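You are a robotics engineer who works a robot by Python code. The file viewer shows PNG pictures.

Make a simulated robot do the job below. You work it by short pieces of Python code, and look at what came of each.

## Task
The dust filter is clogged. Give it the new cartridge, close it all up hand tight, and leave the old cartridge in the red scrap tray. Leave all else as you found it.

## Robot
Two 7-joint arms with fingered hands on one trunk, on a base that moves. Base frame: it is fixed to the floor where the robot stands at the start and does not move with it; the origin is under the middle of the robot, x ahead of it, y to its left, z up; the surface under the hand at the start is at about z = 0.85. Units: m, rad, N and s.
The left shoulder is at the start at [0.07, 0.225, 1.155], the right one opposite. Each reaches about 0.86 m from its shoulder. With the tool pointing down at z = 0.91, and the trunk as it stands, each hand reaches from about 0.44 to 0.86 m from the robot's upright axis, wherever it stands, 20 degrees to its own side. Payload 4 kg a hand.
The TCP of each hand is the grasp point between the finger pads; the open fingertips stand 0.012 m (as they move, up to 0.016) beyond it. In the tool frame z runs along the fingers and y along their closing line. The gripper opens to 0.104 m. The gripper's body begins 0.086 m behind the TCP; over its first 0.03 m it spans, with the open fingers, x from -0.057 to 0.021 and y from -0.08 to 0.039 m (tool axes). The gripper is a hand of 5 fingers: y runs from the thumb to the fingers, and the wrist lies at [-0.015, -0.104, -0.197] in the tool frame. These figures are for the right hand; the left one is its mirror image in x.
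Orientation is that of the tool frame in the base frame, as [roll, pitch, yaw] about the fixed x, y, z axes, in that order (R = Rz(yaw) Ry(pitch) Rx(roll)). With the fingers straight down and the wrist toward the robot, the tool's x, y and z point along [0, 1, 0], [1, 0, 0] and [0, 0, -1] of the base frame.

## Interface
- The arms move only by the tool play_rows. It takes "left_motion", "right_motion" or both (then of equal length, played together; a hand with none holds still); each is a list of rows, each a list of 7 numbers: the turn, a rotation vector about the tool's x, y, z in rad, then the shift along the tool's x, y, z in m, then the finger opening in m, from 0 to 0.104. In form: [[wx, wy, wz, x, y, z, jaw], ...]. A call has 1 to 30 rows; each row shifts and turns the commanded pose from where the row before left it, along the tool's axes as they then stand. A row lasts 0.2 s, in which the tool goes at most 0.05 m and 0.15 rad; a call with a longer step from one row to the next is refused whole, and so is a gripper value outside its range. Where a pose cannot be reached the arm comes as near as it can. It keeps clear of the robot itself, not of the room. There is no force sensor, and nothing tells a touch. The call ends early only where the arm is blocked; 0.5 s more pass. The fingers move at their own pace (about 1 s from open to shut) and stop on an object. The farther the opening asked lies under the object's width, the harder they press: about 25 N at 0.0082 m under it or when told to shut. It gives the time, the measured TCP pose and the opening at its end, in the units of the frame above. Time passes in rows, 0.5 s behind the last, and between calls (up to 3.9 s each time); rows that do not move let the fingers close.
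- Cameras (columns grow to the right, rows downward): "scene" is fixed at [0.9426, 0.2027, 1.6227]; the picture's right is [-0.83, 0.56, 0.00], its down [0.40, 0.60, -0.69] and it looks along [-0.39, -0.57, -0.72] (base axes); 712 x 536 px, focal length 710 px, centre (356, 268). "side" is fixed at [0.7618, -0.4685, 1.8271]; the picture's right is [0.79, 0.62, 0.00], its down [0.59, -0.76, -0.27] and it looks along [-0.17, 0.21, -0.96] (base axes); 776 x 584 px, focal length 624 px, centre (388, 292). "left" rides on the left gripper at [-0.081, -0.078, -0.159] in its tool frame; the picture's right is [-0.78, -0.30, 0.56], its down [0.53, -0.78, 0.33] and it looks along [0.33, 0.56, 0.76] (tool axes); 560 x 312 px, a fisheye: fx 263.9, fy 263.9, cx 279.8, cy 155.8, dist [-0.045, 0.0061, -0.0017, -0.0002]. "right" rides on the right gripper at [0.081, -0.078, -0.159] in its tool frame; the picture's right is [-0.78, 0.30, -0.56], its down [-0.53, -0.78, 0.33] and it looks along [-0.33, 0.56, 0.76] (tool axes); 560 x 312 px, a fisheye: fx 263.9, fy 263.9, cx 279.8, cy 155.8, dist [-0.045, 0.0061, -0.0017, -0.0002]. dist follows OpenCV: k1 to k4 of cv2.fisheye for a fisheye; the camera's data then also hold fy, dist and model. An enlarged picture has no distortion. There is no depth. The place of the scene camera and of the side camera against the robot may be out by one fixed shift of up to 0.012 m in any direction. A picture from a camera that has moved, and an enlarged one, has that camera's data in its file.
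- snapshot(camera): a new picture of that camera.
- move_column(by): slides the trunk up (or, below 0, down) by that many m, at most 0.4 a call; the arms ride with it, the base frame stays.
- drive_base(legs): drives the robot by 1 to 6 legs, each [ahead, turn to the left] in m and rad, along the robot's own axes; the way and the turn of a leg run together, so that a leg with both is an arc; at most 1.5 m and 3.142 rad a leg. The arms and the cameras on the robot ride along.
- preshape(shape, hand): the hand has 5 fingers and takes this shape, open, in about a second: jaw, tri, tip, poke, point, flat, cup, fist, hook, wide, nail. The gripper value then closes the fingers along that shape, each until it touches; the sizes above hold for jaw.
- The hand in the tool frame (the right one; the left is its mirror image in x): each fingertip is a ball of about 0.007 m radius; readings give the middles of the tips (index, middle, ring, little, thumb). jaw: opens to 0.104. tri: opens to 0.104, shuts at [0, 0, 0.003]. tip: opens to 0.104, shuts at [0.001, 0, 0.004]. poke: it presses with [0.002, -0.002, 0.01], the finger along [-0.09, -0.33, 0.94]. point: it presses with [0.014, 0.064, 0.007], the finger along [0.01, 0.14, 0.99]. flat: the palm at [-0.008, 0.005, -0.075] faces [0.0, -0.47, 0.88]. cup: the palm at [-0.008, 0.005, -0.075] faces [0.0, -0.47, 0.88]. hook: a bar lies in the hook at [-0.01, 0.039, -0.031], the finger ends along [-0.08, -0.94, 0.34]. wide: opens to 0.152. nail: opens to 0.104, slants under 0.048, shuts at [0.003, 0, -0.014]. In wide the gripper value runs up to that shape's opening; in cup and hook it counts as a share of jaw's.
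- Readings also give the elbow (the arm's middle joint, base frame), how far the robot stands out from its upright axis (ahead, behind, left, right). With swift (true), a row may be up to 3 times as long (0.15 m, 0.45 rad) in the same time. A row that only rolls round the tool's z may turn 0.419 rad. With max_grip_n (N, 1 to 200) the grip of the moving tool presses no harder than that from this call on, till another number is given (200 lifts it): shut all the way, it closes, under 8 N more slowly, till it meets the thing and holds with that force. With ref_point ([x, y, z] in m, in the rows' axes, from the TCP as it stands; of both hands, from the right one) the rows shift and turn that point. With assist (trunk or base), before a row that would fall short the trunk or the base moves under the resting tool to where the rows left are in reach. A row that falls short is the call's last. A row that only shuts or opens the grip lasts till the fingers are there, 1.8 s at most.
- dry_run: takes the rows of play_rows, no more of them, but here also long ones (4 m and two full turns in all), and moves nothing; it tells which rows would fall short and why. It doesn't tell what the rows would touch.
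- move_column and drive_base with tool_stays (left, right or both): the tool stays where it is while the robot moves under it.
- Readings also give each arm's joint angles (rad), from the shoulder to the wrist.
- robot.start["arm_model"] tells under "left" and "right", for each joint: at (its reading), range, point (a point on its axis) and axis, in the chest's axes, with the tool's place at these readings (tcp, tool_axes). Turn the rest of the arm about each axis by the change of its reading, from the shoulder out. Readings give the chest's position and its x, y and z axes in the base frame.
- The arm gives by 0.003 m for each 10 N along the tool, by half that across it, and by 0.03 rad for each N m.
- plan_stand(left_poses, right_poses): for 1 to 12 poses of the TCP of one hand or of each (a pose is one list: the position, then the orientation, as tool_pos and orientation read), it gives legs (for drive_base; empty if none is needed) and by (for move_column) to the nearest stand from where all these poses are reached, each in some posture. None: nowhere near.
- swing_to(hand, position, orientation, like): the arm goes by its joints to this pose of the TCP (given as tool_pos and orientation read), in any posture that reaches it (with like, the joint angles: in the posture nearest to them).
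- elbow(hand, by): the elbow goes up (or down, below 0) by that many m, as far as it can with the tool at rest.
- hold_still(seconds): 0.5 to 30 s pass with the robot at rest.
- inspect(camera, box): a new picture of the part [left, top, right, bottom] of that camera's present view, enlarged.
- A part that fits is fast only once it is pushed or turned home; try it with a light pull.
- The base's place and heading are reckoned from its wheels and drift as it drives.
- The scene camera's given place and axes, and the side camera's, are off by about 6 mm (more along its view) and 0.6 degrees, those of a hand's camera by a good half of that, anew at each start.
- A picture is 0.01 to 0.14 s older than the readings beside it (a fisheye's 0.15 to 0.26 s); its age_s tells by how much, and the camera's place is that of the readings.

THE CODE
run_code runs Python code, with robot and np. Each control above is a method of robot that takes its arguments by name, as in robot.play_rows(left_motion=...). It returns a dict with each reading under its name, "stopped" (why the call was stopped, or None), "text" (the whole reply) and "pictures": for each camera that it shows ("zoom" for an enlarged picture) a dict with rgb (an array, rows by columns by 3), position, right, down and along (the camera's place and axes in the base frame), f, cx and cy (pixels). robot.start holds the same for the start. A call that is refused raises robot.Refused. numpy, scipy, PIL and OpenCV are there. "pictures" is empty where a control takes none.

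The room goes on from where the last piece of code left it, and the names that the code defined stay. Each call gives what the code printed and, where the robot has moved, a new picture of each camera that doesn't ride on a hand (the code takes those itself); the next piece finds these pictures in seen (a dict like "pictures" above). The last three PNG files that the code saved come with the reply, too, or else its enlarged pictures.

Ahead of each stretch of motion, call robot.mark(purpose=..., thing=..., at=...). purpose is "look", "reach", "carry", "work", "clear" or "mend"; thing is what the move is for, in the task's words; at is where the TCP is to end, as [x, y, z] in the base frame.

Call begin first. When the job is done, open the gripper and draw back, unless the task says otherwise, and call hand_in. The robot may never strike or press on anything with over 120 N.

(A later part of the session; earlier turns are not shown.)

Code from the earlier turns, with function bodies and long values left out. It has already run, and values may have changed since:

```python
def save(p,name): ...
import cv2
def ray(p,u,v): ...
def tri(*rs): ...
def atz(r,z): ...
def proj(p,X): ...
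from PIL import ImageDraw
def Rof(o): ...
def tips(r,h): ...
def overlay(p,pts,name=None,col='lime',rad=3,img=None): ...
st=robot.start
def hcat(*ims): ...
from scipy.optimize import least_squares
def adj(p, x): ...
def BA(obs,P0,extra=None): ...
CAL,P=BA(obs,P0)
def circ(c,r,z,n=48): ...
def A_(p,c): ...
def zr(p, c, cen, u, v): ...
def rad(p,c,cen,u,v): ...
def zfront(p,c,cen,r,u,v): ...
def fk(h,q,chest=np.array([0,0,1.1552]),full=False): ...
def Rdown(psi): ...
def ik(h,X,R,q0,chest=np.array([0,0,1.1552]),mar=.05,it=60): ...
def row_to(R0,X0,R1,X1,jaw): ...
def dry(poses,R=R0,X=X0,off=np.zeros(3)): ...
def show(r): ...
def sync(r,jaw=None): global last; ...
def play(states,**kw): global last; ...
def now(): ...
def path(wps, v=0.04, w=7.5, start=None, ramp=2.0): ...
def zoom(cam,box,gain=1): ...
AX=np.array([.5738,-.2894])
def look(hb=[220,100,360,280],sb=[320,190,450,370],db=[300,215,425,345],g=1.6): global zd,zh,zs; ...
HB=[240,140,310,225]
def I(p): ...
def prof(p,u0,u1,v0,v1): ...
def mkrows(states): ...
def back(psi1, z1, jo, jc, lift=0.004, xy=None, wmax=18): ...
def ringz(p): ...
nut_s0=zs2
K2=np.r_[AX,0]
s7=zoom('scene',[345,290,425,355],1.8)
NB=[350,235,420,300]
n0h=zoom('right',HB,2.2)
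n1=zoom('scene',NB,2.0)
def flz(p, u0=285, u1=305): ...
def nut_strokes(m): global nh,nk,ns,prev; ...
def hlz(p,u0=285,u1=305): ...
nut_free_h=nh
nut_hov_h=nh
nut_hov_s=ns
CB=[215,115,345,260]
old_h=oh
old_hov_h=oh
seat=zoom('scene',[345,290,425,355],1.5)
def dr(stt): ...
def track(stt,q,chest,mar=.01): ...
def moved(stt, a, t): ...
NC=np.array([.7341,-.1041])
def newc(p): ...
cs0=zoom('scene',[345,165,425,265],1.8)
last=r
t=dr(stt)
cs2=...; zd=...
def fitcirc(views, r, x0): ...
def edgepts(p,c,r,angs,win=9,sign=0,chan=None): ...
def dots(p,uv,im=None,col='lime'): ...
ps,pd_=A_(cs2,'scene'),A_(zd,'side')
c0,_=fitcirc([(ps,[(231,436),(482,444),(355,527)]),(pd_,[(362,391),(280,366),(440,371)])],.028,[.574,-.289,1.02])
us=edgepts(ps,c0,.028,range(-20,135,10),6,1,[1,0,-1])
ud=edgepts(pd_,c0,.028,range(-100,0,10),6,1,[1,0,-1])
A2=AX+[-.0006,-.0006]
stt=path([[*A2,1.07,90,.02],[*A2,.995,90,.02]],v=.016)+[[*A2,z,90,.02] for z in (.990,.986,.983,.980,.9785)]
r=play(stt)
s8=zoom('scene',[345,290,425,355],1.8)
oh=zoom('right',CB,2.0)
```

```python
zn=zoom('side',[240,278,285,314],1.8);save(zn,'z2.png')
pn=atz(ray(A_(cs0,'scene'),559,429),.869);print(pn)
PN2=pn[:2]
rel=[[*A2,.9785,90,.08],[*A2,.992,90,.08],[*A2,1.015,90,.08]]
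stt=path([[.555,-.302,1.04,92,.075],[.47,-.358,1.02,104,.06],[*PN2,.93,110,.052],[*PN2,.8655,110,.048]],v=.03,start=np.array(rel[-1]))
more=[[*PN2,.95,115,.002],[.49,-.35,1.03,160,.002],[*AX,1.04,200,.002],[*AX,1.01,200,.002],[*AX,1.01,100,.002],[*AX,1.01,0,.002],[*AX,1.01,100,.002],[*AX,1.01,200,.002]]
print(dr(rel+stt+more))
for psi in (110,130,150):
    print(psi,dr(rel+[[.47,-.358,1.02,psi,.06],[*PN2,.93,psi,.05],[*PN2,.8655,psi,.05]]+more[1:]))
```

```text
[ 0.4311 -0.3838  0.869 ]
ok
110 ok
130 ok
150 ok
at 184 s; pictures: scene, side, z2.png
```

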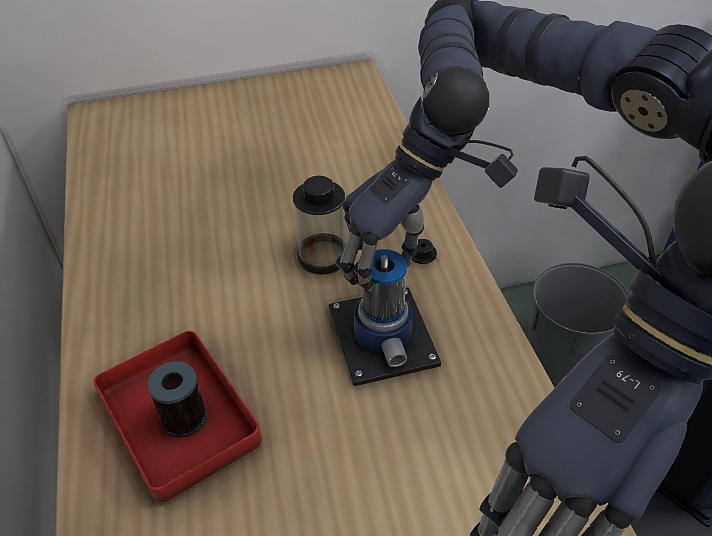

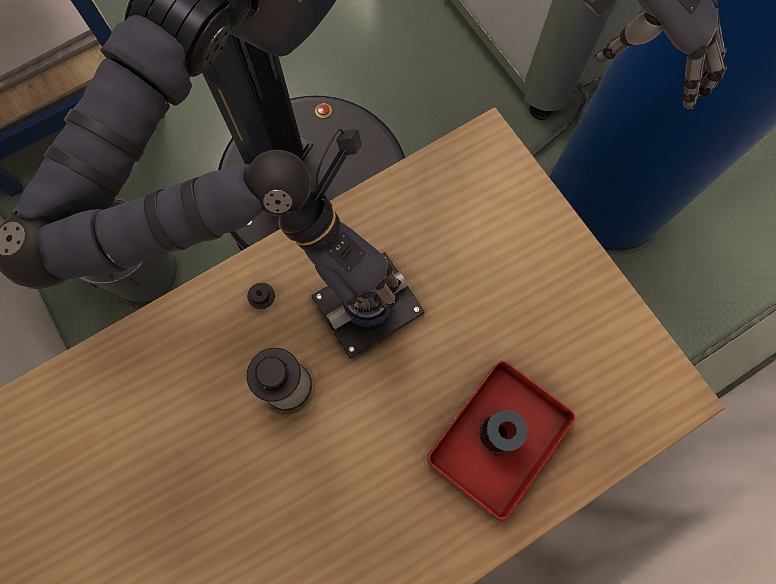

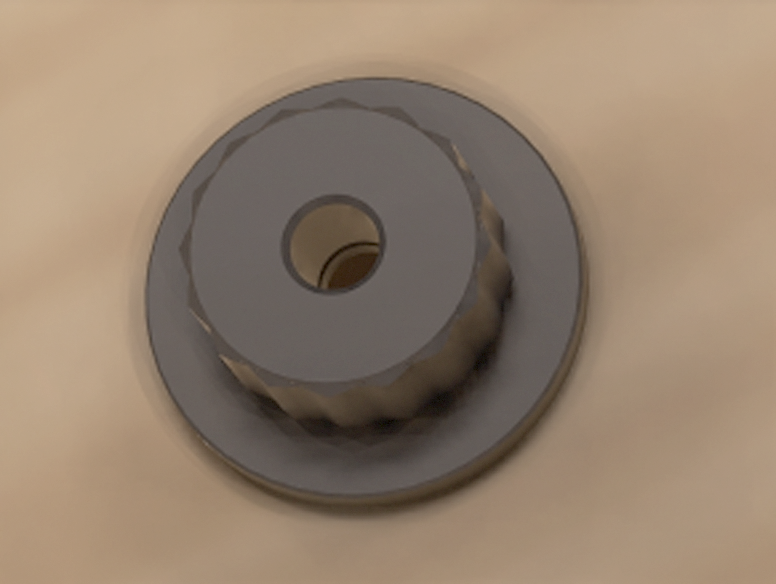

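```python
print(tri(ray(A_(cs0,'scene'),559,429),ray(A_(zn,'side'),333,244)))
robot.mark(purpose='clear',thing='new cartridge',at=[*A2,1.02])
r=play(rel)
robot.mark(purpose='reach',thing='knurled nut',at=[*PN2,.8655])
r=play(stt)
nh=zoom('right',HB,2.2);ns=zoom('scene',NB,2.0);hcat(I(nut_hov_h),I(nh)).save('z1.png');hcat(I(nut_s0),I(ns)).save('z2.png')
s8=zoom('scene',[345,290,425,355],1.8);hcat(I(s7),I(s8)).save('z3.png')
```

```text
(array([ 0.4299, -0.3853,  0.8671]), [0.0, 0.0])
t 186.3 stopped None pos [0.5728, -0.292, 1.0174] rpy [-1.799e+02  1.000e-01  8.980e+01] w 0.0814 q [-0.251, 1.454, 0.539, 2.382, 1.192, -1.45, 0.895] elb [0.2757, -0.5335, 1.1256]
t 189.2 stopped None pos [0.4282, -0.3815, 0.87] rpy [-180.    -0.4  109.5] w 0.0474 q [-0.665, 0.421, 1.047, 2.405, 1.22, -1.518, -0.387] elb [0.0674, -0.3828, 0.9185]
at 189 s; pictures: scene, side, z1.png, z2.png, z3.png
```

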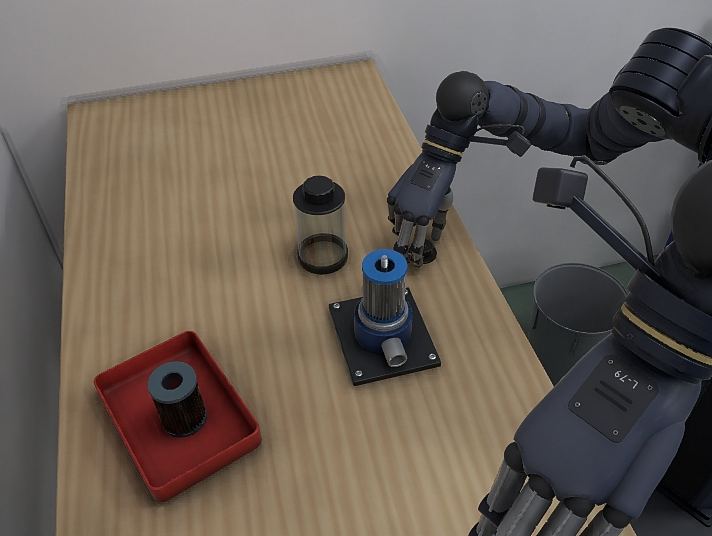

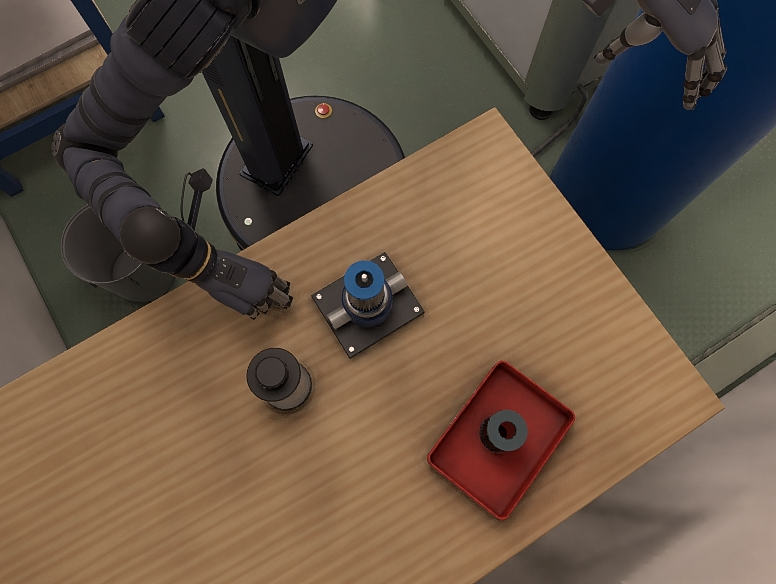

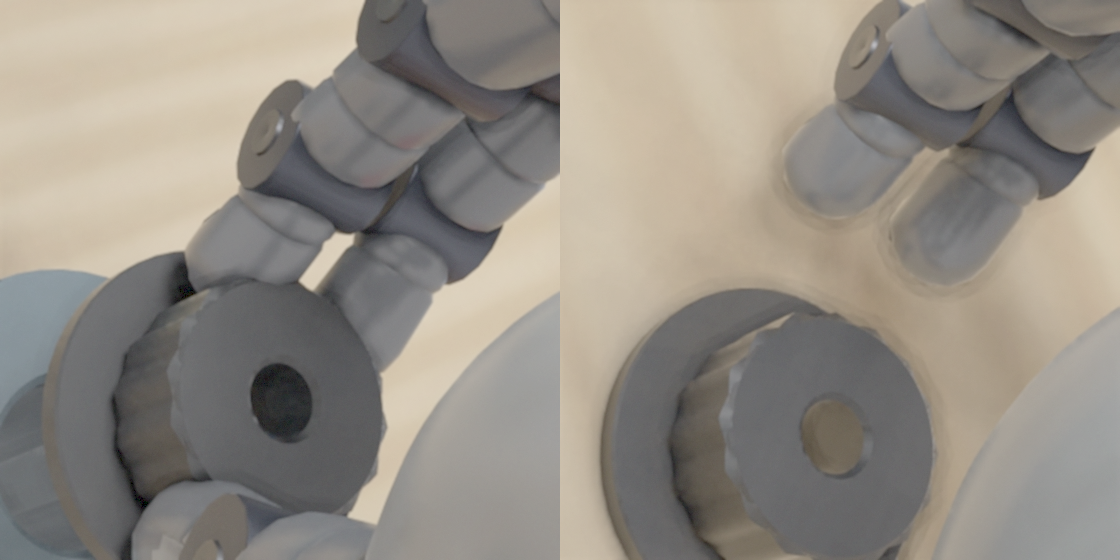

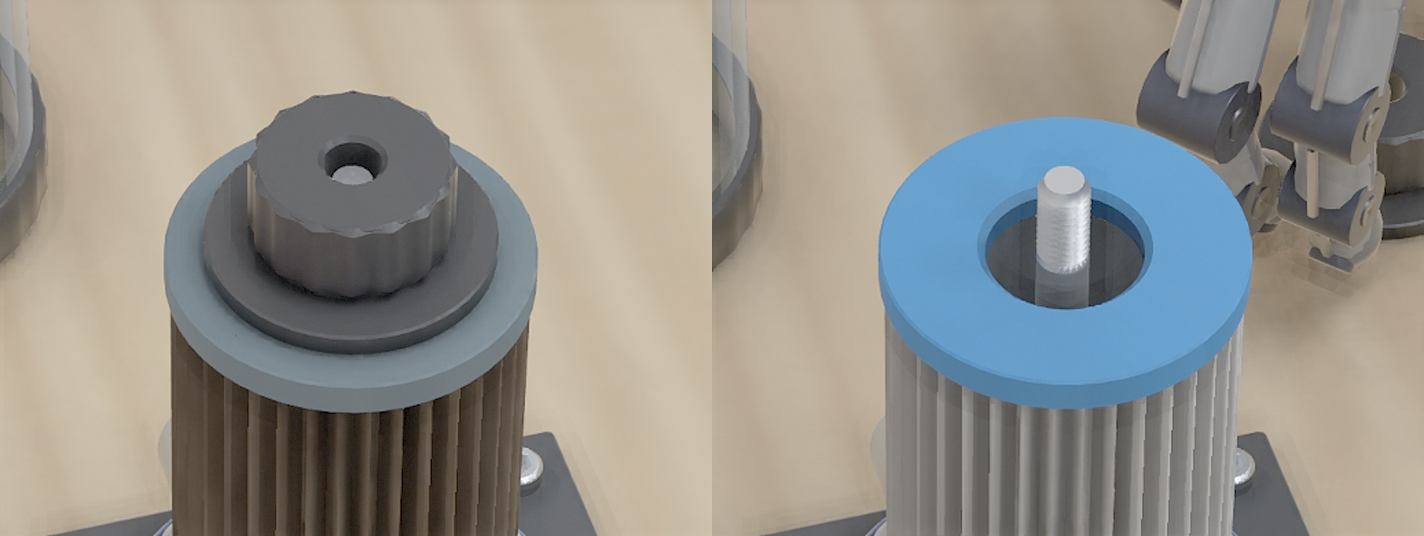

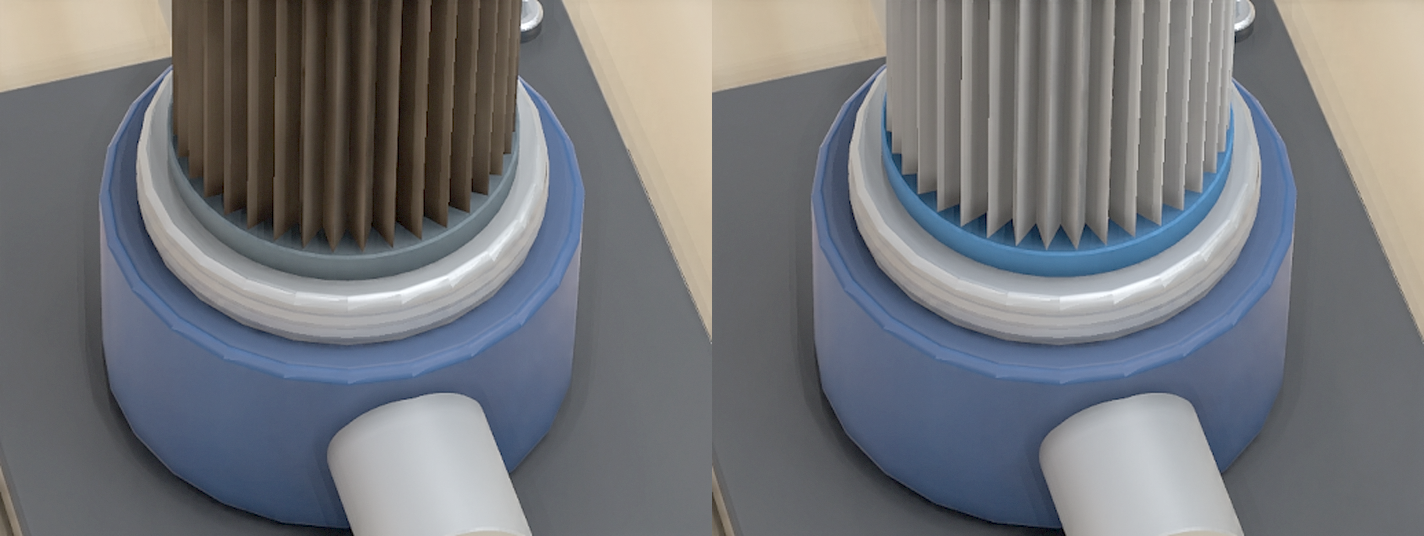

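```python
def toolcam(p):
    # the hand picture with its camera placed in the tool frame (nominal mount + fitted correction)
    q=dict(p);q.update(position=np.array([.081,-.078,-.159]))
    Rt=Rof(st['right_orientation']);p0=st['pictures']['right']
    q['position']=Rt.T@(np.array(p0['position'])-np.array(st['right_tool_pos']))
    for k in ('right','down','along'): q[k]=Rt.T@np.array(p0[k])
    return adj(q,CAL['right'])
def fit_tool(p,circles,x0):
    # circles: [(r, dz below top, [(u,v)..])]; returns the top centre in the tool frame
    q=toolcam(p)
    def res(x):
        out=[]
        for r_,dz,uv in circles:
            for u,v in uv:
                o,dd=ray(q,u,v);w=o+dd*(x[2]+dz-o[2])/dd[2];out.append(np.hypot(*(w[:2]-x[:2]))-r_)
        return np.array(out)*1000
    s=least_squares(res,x0,x_scale=.001);return s.x.round(4),s.fun.round(1)
for nm,p,uv in (('first grip',n0h,(288,405)),('hover',nut_hov_h,(281,402)),('now',nh,(276,436))):
    print(nm,[atz(ray(toolcam(p),*uv),z) for z in (-.002,0,.002)])
for nm,p in (('first',n0h),('hover',nut_hov_h),('now',nh)):
    q=toolcam(p);c=atz(ray(q,*{'first':(288,405),'hover':(281,402),'now':(276,436)}[nm]),0.0)
    e=edgepts(q,c+[0,0,.0185],.022,range(-70,40,10),14,1);print(nm,fit_tool(p,[(.022,.0185,e),(0,0,[{'first':(288,405),'hover':(281,402),'now':(276,436)}[nm]]*5)],c))
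ne=zoom('scene',[385,200,455,280],2.0);tr=tips(last,'right');overlay(A_(ne,'scene'),tr[[0,1,4]],name='z1.png',col='red')
print(fk('right',last['right_joint angles'],np.zeros(3))[0]@np.array(last['chest axes'])+last['chest position'])
```

```text
first grip [array([ 0.0005, -0.0023, -0.002 ]), array([-0.0005, -0.0013,  0.    ]), array([-0.0015, -0.0004,  0.002 ])]
hover [array([ 0.0015, -0.0024, -0.002 ]), array([ 0.0005, -0.0015,  0.    ]), array([-0.0005, -0.0005,  0.002 ])]
now [array([ 0.0006, -0.0064, -0.002 ]), array([-0.0004, -0.0055,  0.    ]), array([-0.0014, -0.0045,  0.002 ])]
first (array([-0.0019, -0.0002,  0.0027]), array([ 0. ,  0.2,  0.1,  0. ,  0.2,  0.6,  0.7, -1.2, -0.8, -0.3,  0.2,
        0.2,  0.2,  0.2,  0.2]))
hover (array([-0.    , -0.0013,  0.0007]), array([-0.1,  1.7, -0.5,  0.6, -1.6,  0.3,  0. , -0.7, -0.2,  0.1,  0.2,
        0.2,  0.2,  0.2,  0.2]))
now (array([-0.0035, -0.0026,  0.0062]), array([ 0. , -0. , -0.1,  0. ,  0.1, -0. ,  0. ,  0.1, -0.2,  0. ,  0. ,
        0. ,  0. ,  0. ]))
[ 0.42827679 -0.38112224  0.87039375]
at 189 s; pictures: z1.png
```

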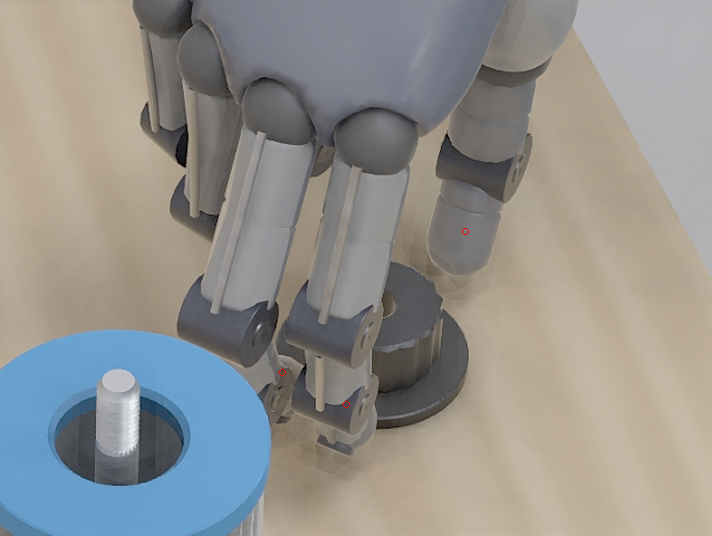

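```python
g=np.r_[PN2+[-.0015,-.0027],.862]
r=play([[*g,110,.046],[*g,110,.002]],max_grip_n=200);print(r['right_fingertips'])
nh=zoom('right',HB,2.2);hcat(I(nut_hov_h),I(nh)).save('z1.png')
if .012<r['right_gripper_width']<.026:
    robot.mark(purpose='carry',thing='knurled nut, onto the rod',at=[*AX,1.011])
    stt=path([[g[0]+.002,g[1]+.001,.92,114,.002],[.475,-.36,1.02,150,.002],[.555,-.302,1.048,190,.002],[*AX,1.032,200,.002]],v=.03,w=7.5,ramp=2.5)
    t=dr(stt);print(t)
    if t=='ok':
        r=play(stt);print(r['right_fingertips'])
        nh2=zoom('right',HB,2.2);ns=zoom('scene',[350,222,420,287],2.0);hcat(I(nut_hov_h),I(nh),I(nh2)).save('z1.png');hcat(I(nut_hov_s),I(ns)).save('z2.png')
        zd=zoom('side',[335,245,400,305],2.0);save(zd,'z3.png')
```

```text
t 190.9 stopped None pos [0.4286, -0.3837, 0.866] rpy [180.   -0.3 109.5] w 0.0233 q [-0.668, 0.41, 1.044, 2.398, 1.216, -1.51, -0.405] elb [0.0654, -0.3805, 0.9191]
[[0.0087, 0.0145, 0.0042], [-0.0088, 0.0179, 0.0028], [-0.0251, -0.0072, -0.0579], [-0.0361, -0.0076, -0.0628], [-0.0007, -0.0226, 0.0028]]
ok
t 194.6 stopped None pos [0.5733, -0.2887, 1.0328] rpy [ 179.5   -0.2 -160.4] w 0.0179 q [-0.634, 1.868, 0.66, 1.717, 2.457, -1.47, -1.482] elb [0.3405, -0.5079, 1.232]
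[[0.0073, 0.0131, 0.0034], [-0.0092, 0.0176, 0.0026], [-0.0261, -0.0042, -0.0667], [-0.037, -0.0061, -0.0707], [-0.0005, -0.0188, 0.0037]]
at 195 s; pictures: scene, side, z1.png, z2.png, z3.png
```

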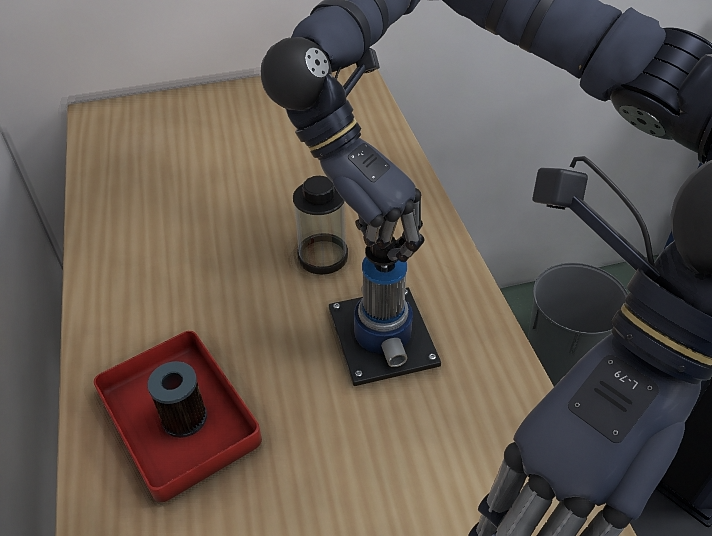

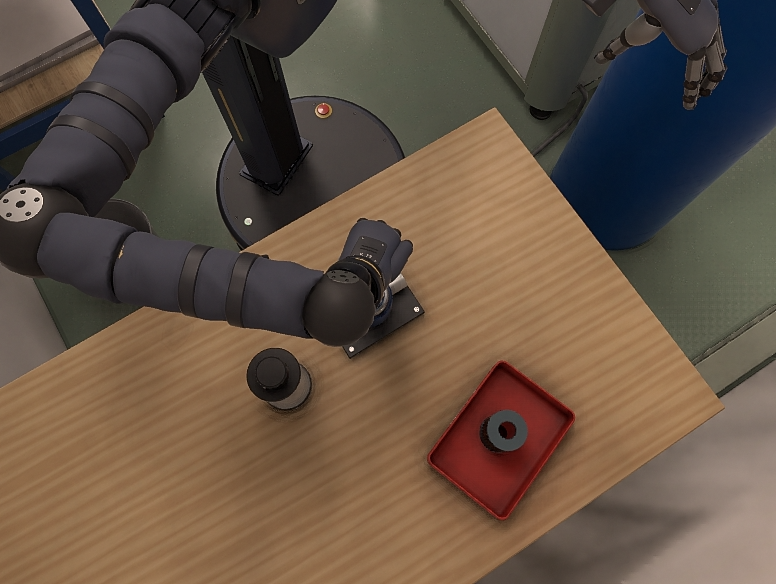

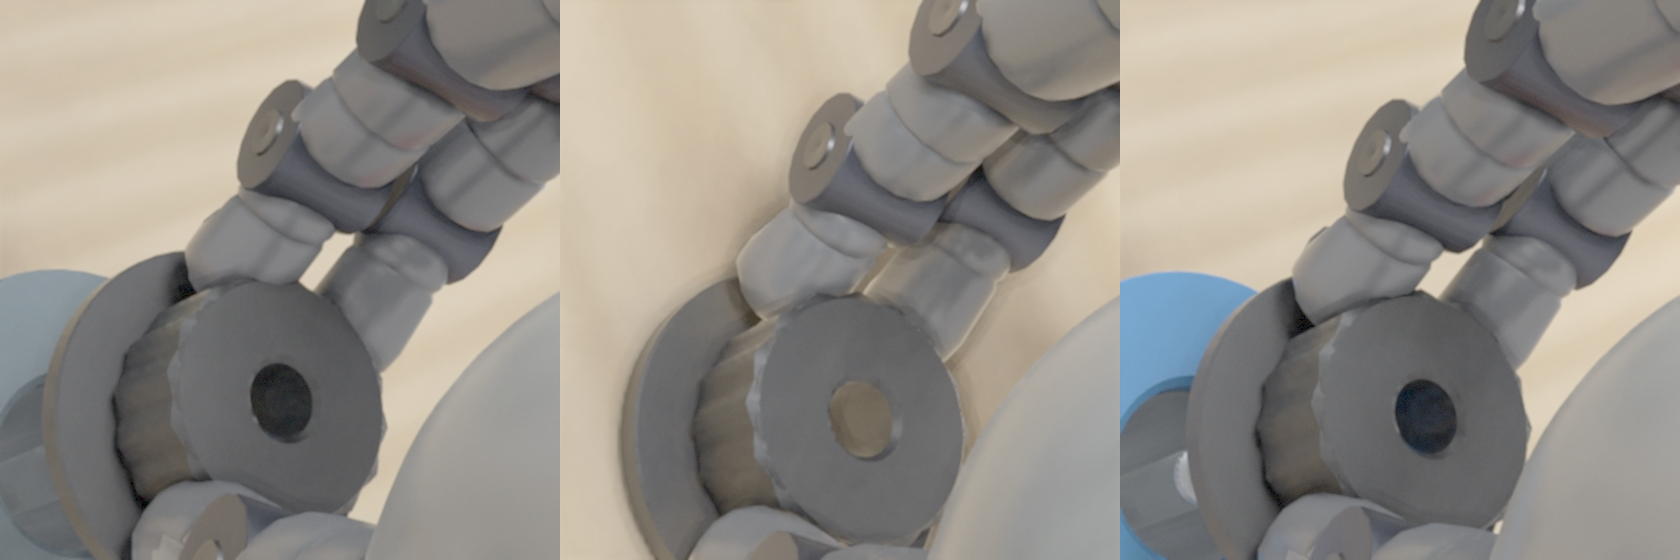

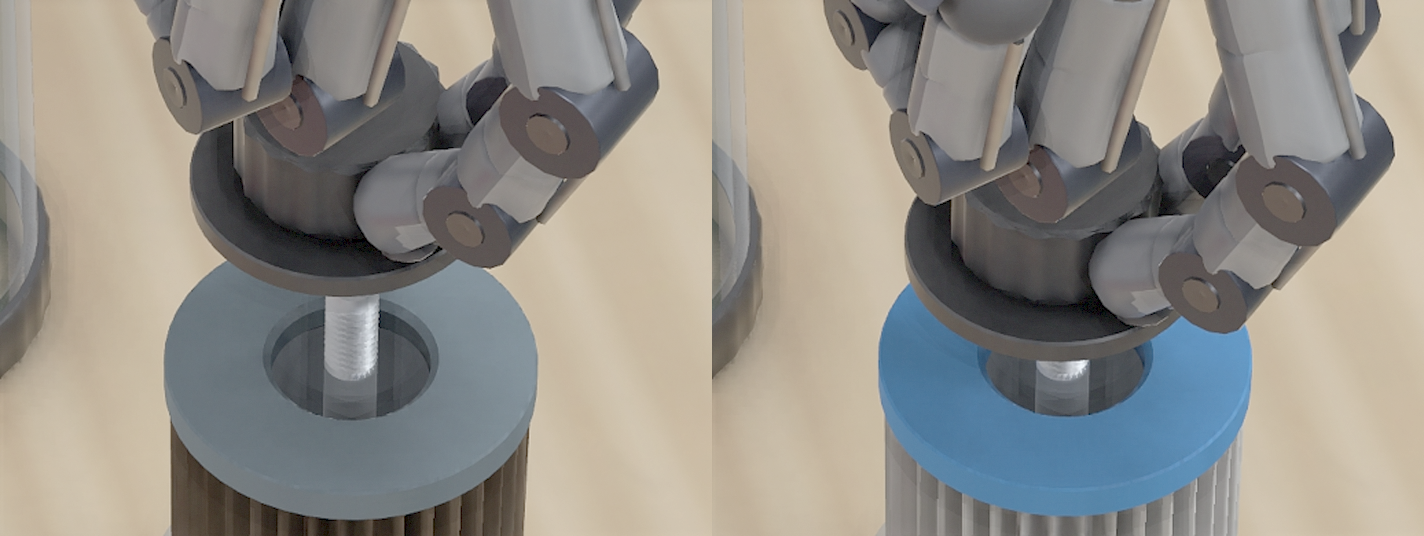

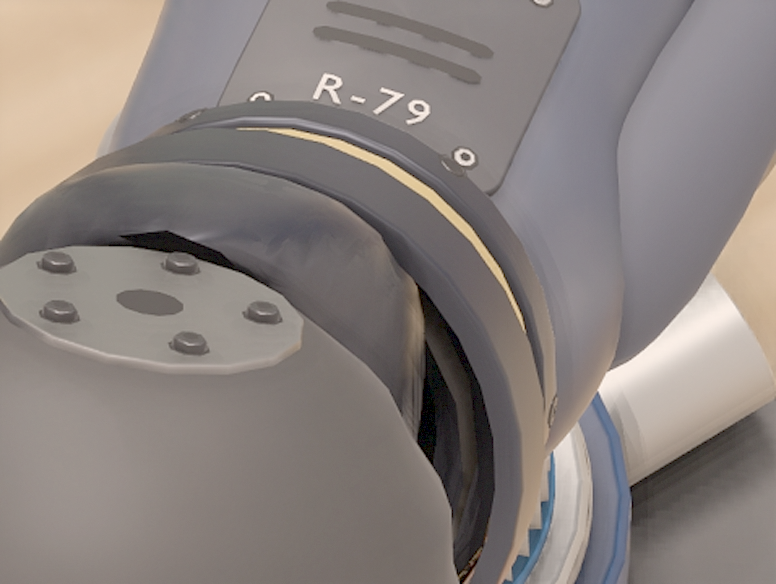

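```python
hh=zoom('right',[205,150,300,235],2.0);save(hh,'z1.png')
hw=zoom('right',[130,100,310,290],1.6)
ph=A_(hh,'right')
im=overlay(ph,np.vstack([circ([.5737,-.2899],.028,.989,36),circ([.5737,-.2899],.012,.989,18)]),rad=1);im.save('z1.png')
overlay(A_(hw,'right'),np.array([P[k] for k in 'ABCE']),name='z2.png',col='red')
save(ns,'z3.png')
```

```text
at 195 s; pictures: z1.png, z2.png, z3.png
```

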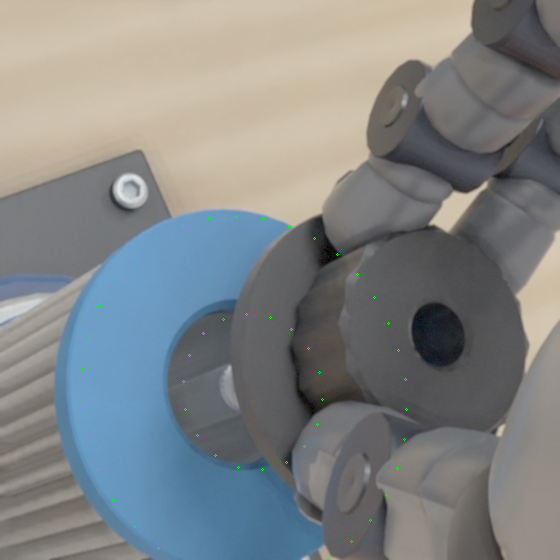

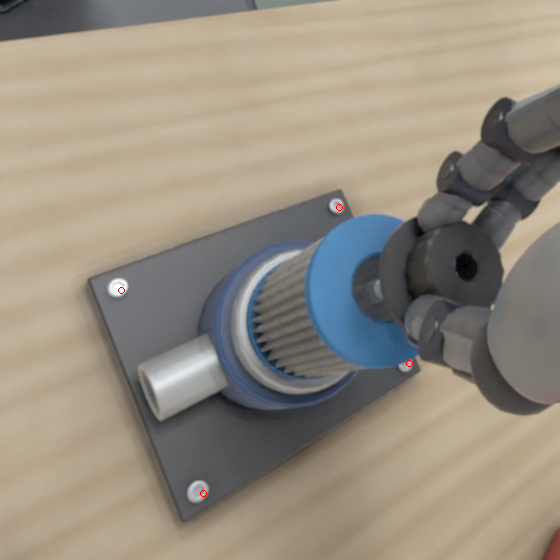

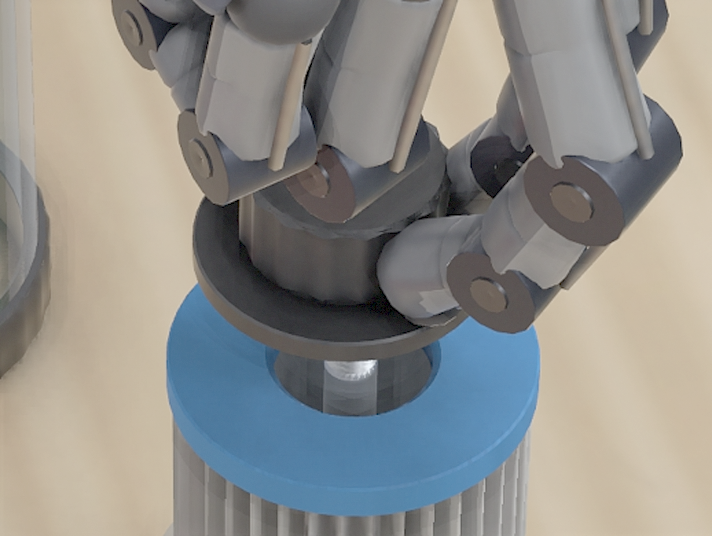

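```python
pS=A_(ns,'scene')
# cap lower edge of the old and the new cartridge in the scene camera
def fit2(p,uv,r,z,x0):
    f=lambda x:np.array([np.hypot(*(atz6(ray(p,u,v),z)[:2]-x))-r for u,v in uv])*1000
    s=least_squares(f,x0,x_scale=.001);return s.x.round(5),np.abs(s.fun).max().round(2)
def atz6(r,z):
    o,dd=r;return o+dd*(z-o[2])/dd[2]
eo=edgepts(A_(nut_hov_s,'scene'),[*AX,.983],.028,range(0,115,10),7,1,[-1,0,1]);print('old cap',fit2(A_(nut_hov_s,'scene'),edgepts(A_(nut_hov_s,'scene'),[*AX,.983],.028,range(0,115,10),7,-1,[-1,0,1]),.028,.983,AX))
en=edgepts(pS,[*AX,.983],.028,range(0,115,10),7,-1,[-1,0,1]);cc,_=fit2(pS,en,.028,.983,AX);print('new cap',cc,_)
def regist(pw,scr,pz,capc):
    x=np.zeros(6)
    for it in range(3):
        q=adj(A_(pz,'right'),x)
        w=14 if it==0 else 6
        e1=edgepts(q,[*capc,.9885],.028,range(100,175,10),w,-1,[-1,0,1]);e2=edgepts(q,[*capc,.9835],.028,range(190,300,10),w,-1,[-1,0,1])
        def res(x):
            a=adj(A_(pw,'right'),x);b=adj(A_(pz,'right'),x);out=[]
            for k,uv in scr.items(): out+=list((proj(a,P[k])[0]-uv)/1.0)
            for e,z in ((e1,.9885),(e2,.9835)):
                out+=[(np.hypot(*(atz6(ray(b,u,v),z)[:2]-capc))-.028)/.0002 for u,v in e]
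            return np.r_[out,x[:3]/.005,x[3:]/.003]
        s=least_squares(res,x,x_scale=.001);x=s.x
    print('reg',x.round(4),s.fun.round(1));return x,e1+e2
xr,ee=regist(hw,{'E':(336,205),'C':(118,287),'A':(197,491)},hh,cc)
pH=adj(A_(hh,'right'),xr)
def nutfit(pS,pH,hole,x0,angS=range(-20,110,8),angH=range(180,265,8)):
    x=np.array(x0,float)
    for it in range(3):
        w=12 if it==0 else 5
        es=edgepts(pS,x[:3]+[0,0,.0004],.022,angS,w,1,[0,0,1]);eh=edgepts(pH,x[:3]+[0,0,.0004],.022,angH,w,1,[0,0,1])
        def res(x):
            n=np.array([x[3],x[4],1.]);n/=np.linalg.norm(n);c=x[:3]+.0004*n;out=[]
            for p,e in ((pS,es),(pH,eh)):
                for u,v in e:
                    o,dd=ray(p,u,v);q=o+dd*((c-o)@n)/(dd@n);out.append((np.linalg.norm(q-c)-.022)/.00015)
            out+=list((proj(pH,x[:3]+.019*n)[0]-hole)/1.5)
            return np.r_[out,x[3:]/.05]
        s=least_squares(res,x,x_scale=.001,loss='soft_l1');x=s.x
    print('nut',x.round(4),np.sqrt(np.diag(np.linalg.inv(s.jac.T@s.jac))).round(4),s.fun.round(1));return x,es,eh
xn,es,eh=nutfit(pS,pH,(438,334),[.5745,-.2885,1.013,0,0])
hcat(dots(ns,es+en),dots(hh,eh+ee)).save('z1.png')
```

```text
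old cap (array([ 0.57414, -0.28964]), np.float64(0.16))
new cap [ 0.57347 -0.29015] 0.06
reg [ 0.0019  0.0013 -0.0049  0.0011  0.0016  0.0003] [ 0.2  0.1 -0.6  0.3  0.9 -0.2  4.  -4.9 -0.3 -0.  -0.   0.2  0.6  0.9
 -0.6 -0.2 -0.2  0.6  0.4 -0.2 -0.4 -0.2  0.2 -0.4  0.4  0.3 -1.   0.4
  0.5  0.1]
nut [ 0.5756 -0.2886  1.0131 -0.0011 -0.0118] [0.0002 0.0005 0.0003 0.0181 0.0342] [ -0.7  -3.3  -4.6   6.    3.    0.6  -2.4  -0.8  -2.5  -0.2   0.8  -3.5
   1.8   0.4   2.5   2.   -6.7   0.8  -1.6  -2.8  -2.2  -1.6   0.3   3.8
   2.    0.8   1.2  -0.6 -23.3  -1.4  -0.   -0.2]
at 195 s; pictures: z1.png
```

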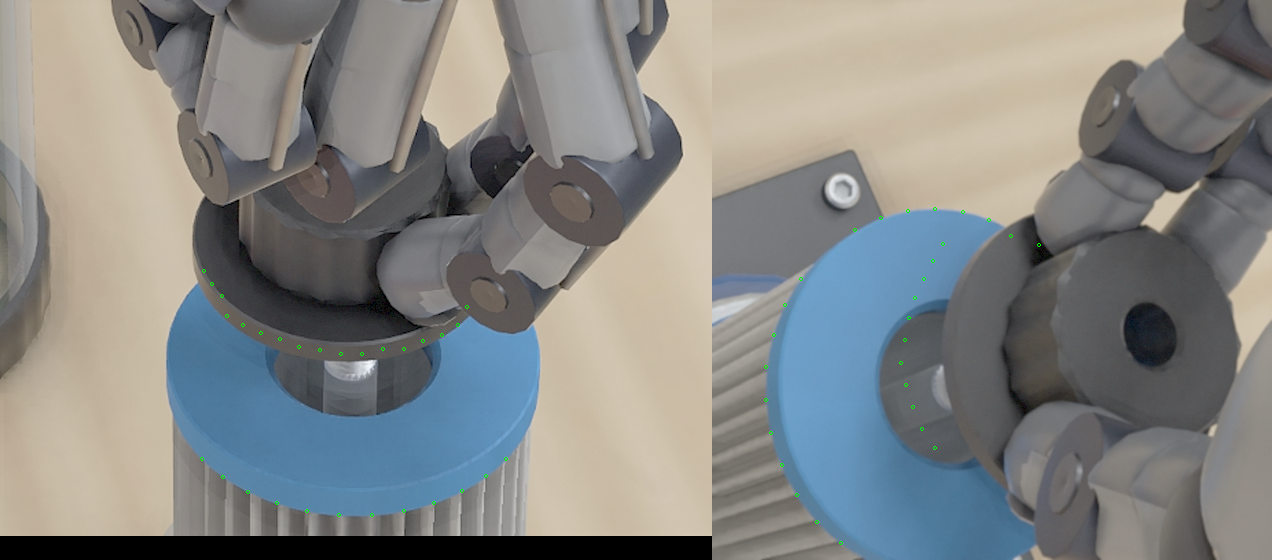

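```python
c0,rs=fitcirc([(pS,[(205,292),(250,336),(330,360),(400,354),(450,330)]),(pH,[(231,335),(240,400),(260,450),(244,275)])],.022,[.575,-.288,1.015]);print(c0,rs)
def nutfit(pS,pH,hole,x0,angS=range(-20,110,8),angH=range(190,275,8)):
    x=np.array(x0,float)
    for it in range(3):
        w=6 if it==0 else 4
        es=edgepts(pS,x[:3]+[0,0,.0004],.022,angS,w,0,[0,0,1]);eh=edgepts(pH,x[:3]+[0,0,.0004],.022,angH,w,0,[0,0,1])
        def res(x):
            n=np.array([x[3],x[4],1.]);n/=np.linalg.norm(n);c=x[:3]+.0004*n;out=[]
            for p,e in ((pS,es),(pH,eh)):
                for u,v in e:
                    o,dd=ray(p,u,v);q=o+dd*((c-o)@n)/(dd@n);out.append((np.linalg.norm(q-c)-.022)/.00015)
            out+=list((proj(pH,x[:3]+.019*n)[0]-hole)/1.5)
            return np.r_[out,x[3:]/.05]
        s=least_squares(res,x,x_scale=.001,loss='soft_l1');x=s.x
    print('nut',x.round(4),np.sqrt(np.diag(np.linalg.inv(s.jac.T@s.jac))).round(4),s.fun.round(1));return x,es,eh
xn,es,eh=nutfit(pS,pH,(438,334),[*c0,0,0])
hcat(dots(ns,es+en),dots(hh,eh+ee)).save('z1.png')
print('top',(xn[:3]+.019*np.array([xn[3],xn[4],1])).round(4))
```

```text
[ 0.5786 -0.2859  1.0164] [-0.07  0.02  0.05  0.09 -0.16 -0.11 -0.27  0.24  0.21]
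nut [ 0.579  -0.2862  1.0158 -0.0236  0.0107] [0.0002 0.0003 0.0001 0.0144 0.0194] [-1.  -0.6 -0.5 -0.  -0.3  0.3  0.1 -2.6  1.4 -0.4 -0.5  4.9  2.4 -0.2
 -0.4  0.  -0.  -1.1 -1.3  2.3 -0.6 -0.2 -0.3  0.1 -0.1 -1.8  2.5  1.
  1.1 -2.7 -0.5  0.2]
top [ 0.5785 -0.286   1.0348]
at 195 s; pictures: z1.png
```

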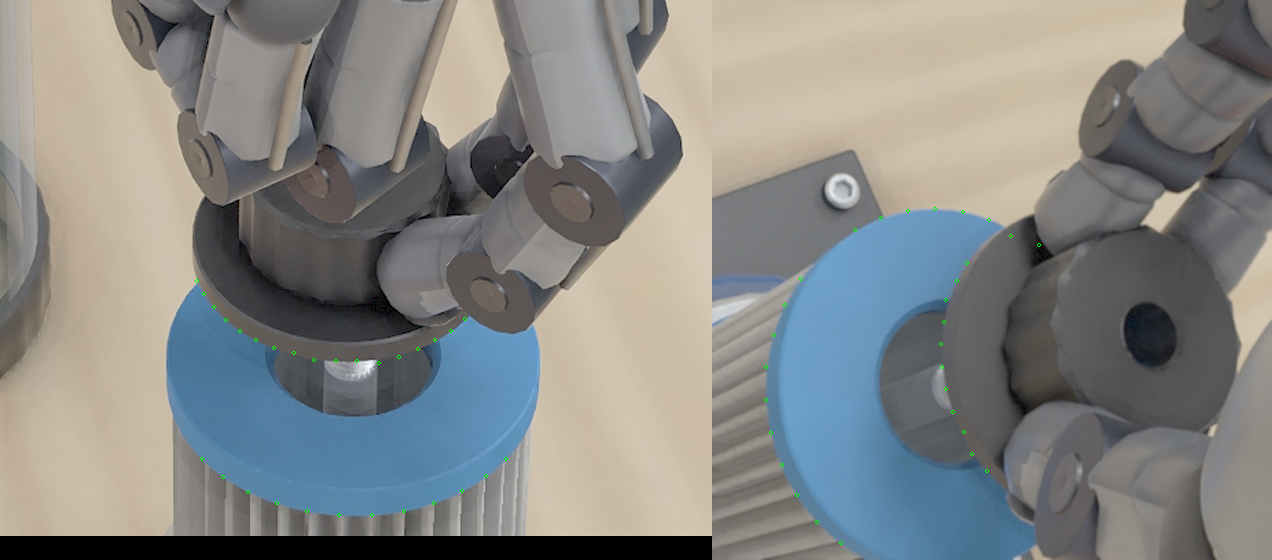

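```python
ROD=np.array([.5741,-.2896])
A3=AX+(ROD-np.array([.5787,-.2861]))
r=play([[*(AX*.4+A3*.6),1.028,200,.002],[*A3,1.0235,200,.002]])
def measure_nut(hole0,x0):
    global hh,hw,ns,nh,pS,pH
    hh=zoom('right',[205,150,300,235],2.0);hw=zoom('right',[130,100,310,290],1.6);ns=zoom('scene',[350,222,420,287],2.0);nh=zoom('right',HB,2.2)
    pS=A_(ns,'scene');hcat(I(ns),I(hh)).save('z1.png');overlay(A_(hw,'right'),np.array([P[k] for k in 'ABCE']),name='z2.png',col='red')
measure_nut(None,None)
print(proj(A_(hw,'right'),np.array([P[k] for k in 'ABCE'])).round(1))
```

```text
t 195.5 stopped None pos [0.57, -0.2922, 1.0251] rpy [ 1.795e+02 -1.000e-01 -1.605e+02] w 0.0187 q [-0.627, 1.838, 0.649, 1.735, 2.436, -1.47, -1.482] elb [0.3344, -0.5087, 1.2267]
[[221.5 493.6]
 [424.8 363.2]
 [139.1 288.9]
 [354.4 205.3]]
at 195 s; pictures: scene, side, z1.png, z2.png
```

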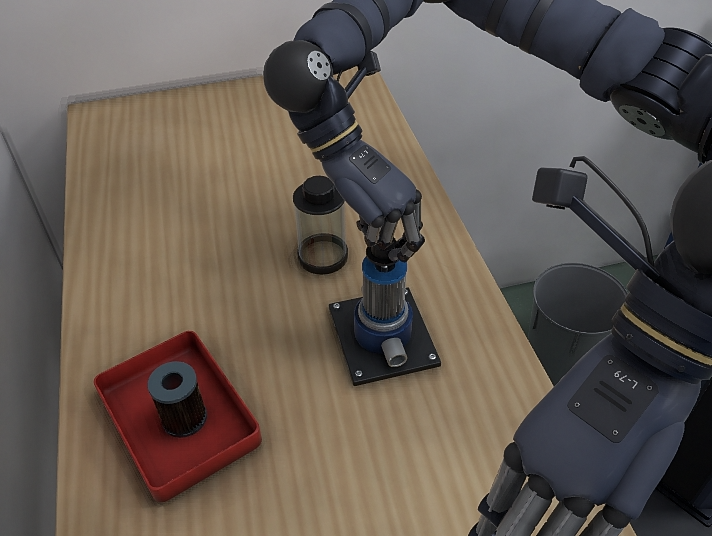

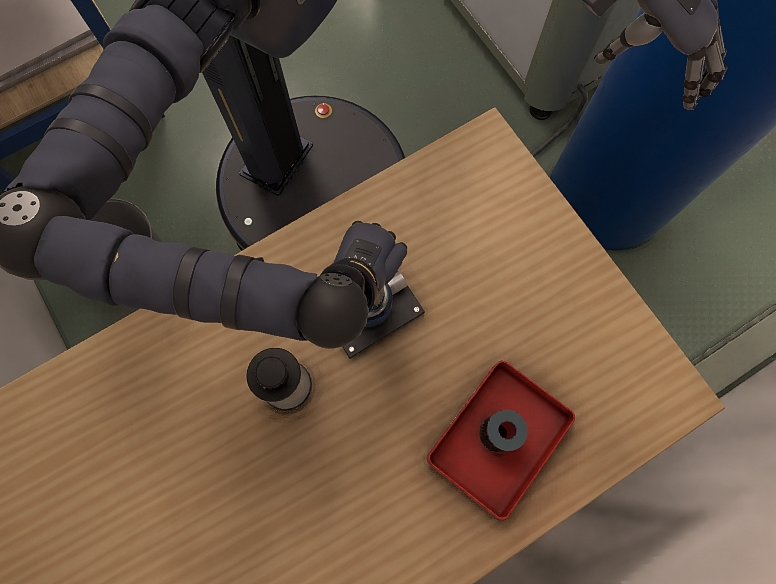

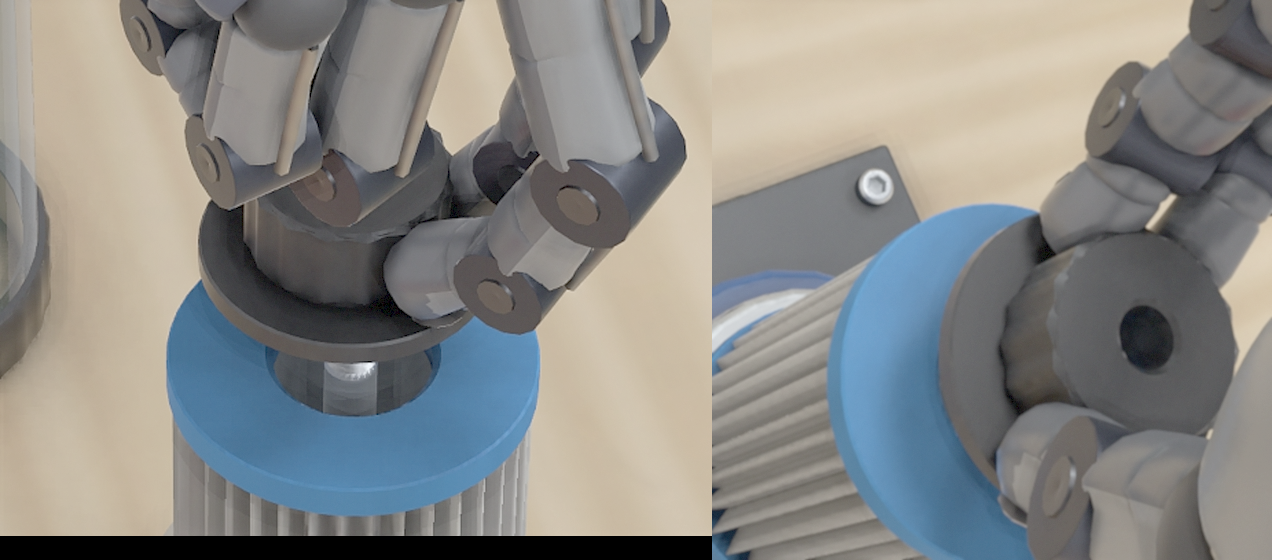

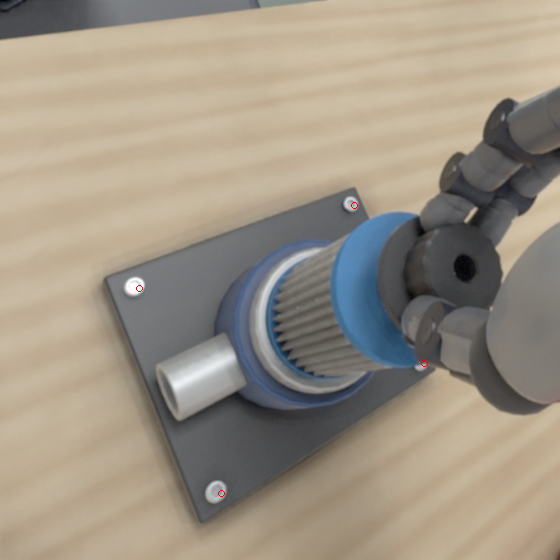

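```python
xr,ee=regist(hw,{'E':(350,203),'C':(134,286),'A':(215,491)},hh,cc)
pH=adj(A_(hh,'right'),xr)
c0,rs=fitcirc([(pS,[(210,294),(255,338),(335,362),(400,357),(452,333)]),(pH,[(227,350),(238,410),(260,455),(243,280)])],.022,[.575,-.288,1.008]);print(c0,rs)
xn,es,eh=nutfit(pS,pH,(434,338),[*c0,0,0])
hcat(dots(ns,es),dots(hh,eh+ee)).save('z1.png')
print('top',(xn[:3]+.019*np.array([xn[3],xn[4],1])).round(4))
hcat(I(nut_hov_h),I(nh)).save('z2.png')
```

```text
reg [-0.0006  0.0033 -0.0034  0.0006  0.0012  0.001 ] [ 0.8 -0.2 -0.4 -0.3  0.9  0.5 -0.1  3.8 -1.7 -1.2 -0.9 -0.3 -0.7  0.5
  0.   0.5  0.2  0.4  0.4 -0.3  0.  -0.1 -0.  -0.5 -0.1  0.7 -0.7  0.2
  0.4  0.3]
[ 0.5739 -0.291   1.0089] [ 0.04  0.04  0.05  0.07 -0.2   0.14 -0.11 -0.13  0.13]
nut [ 0.574  -0.291   1.008  -0.0046 -0.0199] [0.0002 0.0003 0.0001 0.0128 0.0187] [-0.7 -0.4 -0.1 -0.5 -0.6  1.2  2.8 -0.7 -1.4  0.3  0.3  0.7  0.1  0.1
 -0.  -0.6 -0.5 -1.1  0.  -0.8 -0.1 -1.   1.9  1.   0.3 -1.7  1.8 -1.5
  2.1 -0.1 -0.1 -0.4]
top [ 0.5739 -0.2914  1.027 ]
at 195 s; pictures: z1.png, z2.png
```

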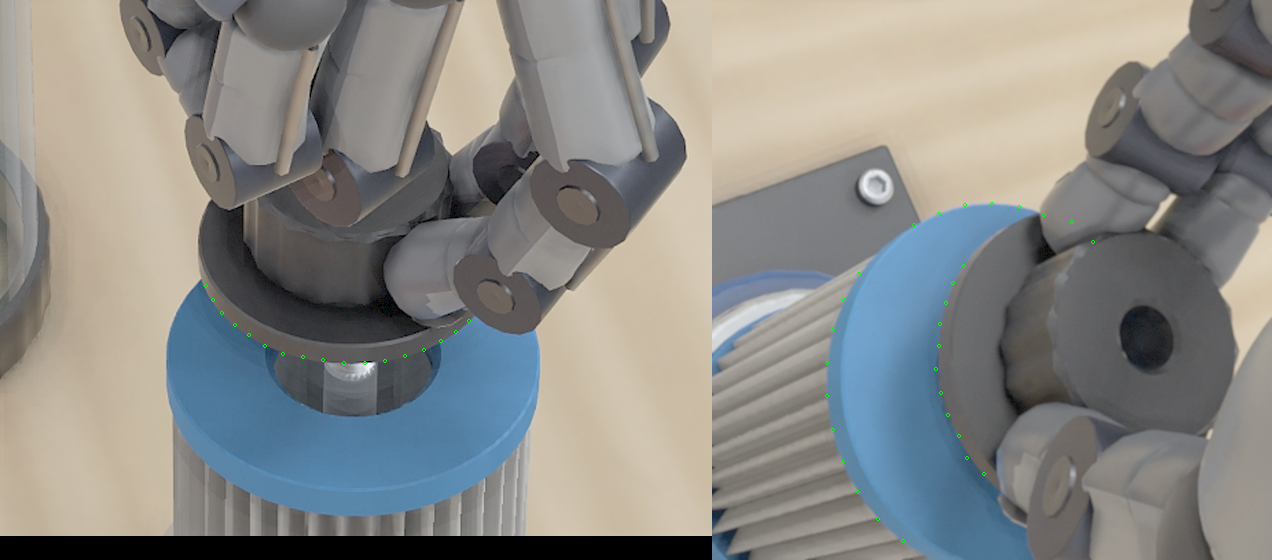

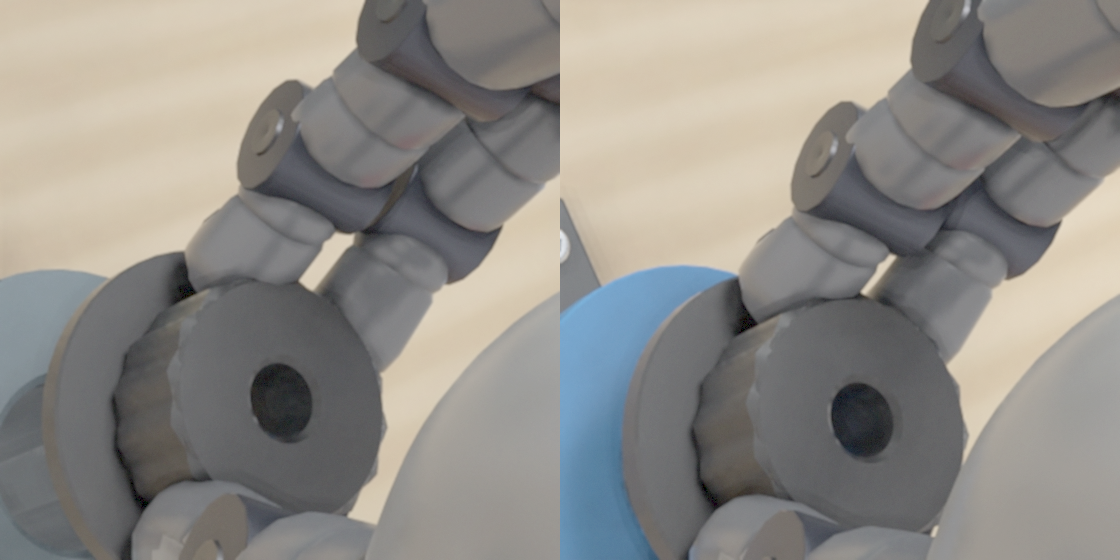

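```python
A4=A3+[.0001,.0012]
r=play([[*A4,z,200,.002] for z in (1.0215,1.019,1.0165,1.014,1.0115,1.0095,1.0085)]);print(r['right_fingertips'])
nh=zoom('right',HB,2.2);ns=zoom('scene',NB,2.0);prev=310;print(hlz(ns))
hcat(I(nut_free_h),I(nh)).save('z1.png');hcat(I(n1),I(ns)).save('z2.png')
```

```text
t 197.1 stopped None pos [0.5695, -0.2915, 1.0108] rpy [ 179.5   -0.2 -160.5] w 0.0177 q [-0.651, 1.836, 0.637, 1.742, 2.428, -1.44, -1.501] elb [0.3345, -0.509, 1.2226]
[[0.0104, 0.0122, 0.0042], [-0.0084, 0.0166, 0.002], [-0.0261, -0.0042, -0.0667], [-0.037, -0.0061, -0.0707], [-0.0015, -0.0204, 0.0029]]
305.0
at 197 s; pictures: scene, side, z1.png, z2.png
```

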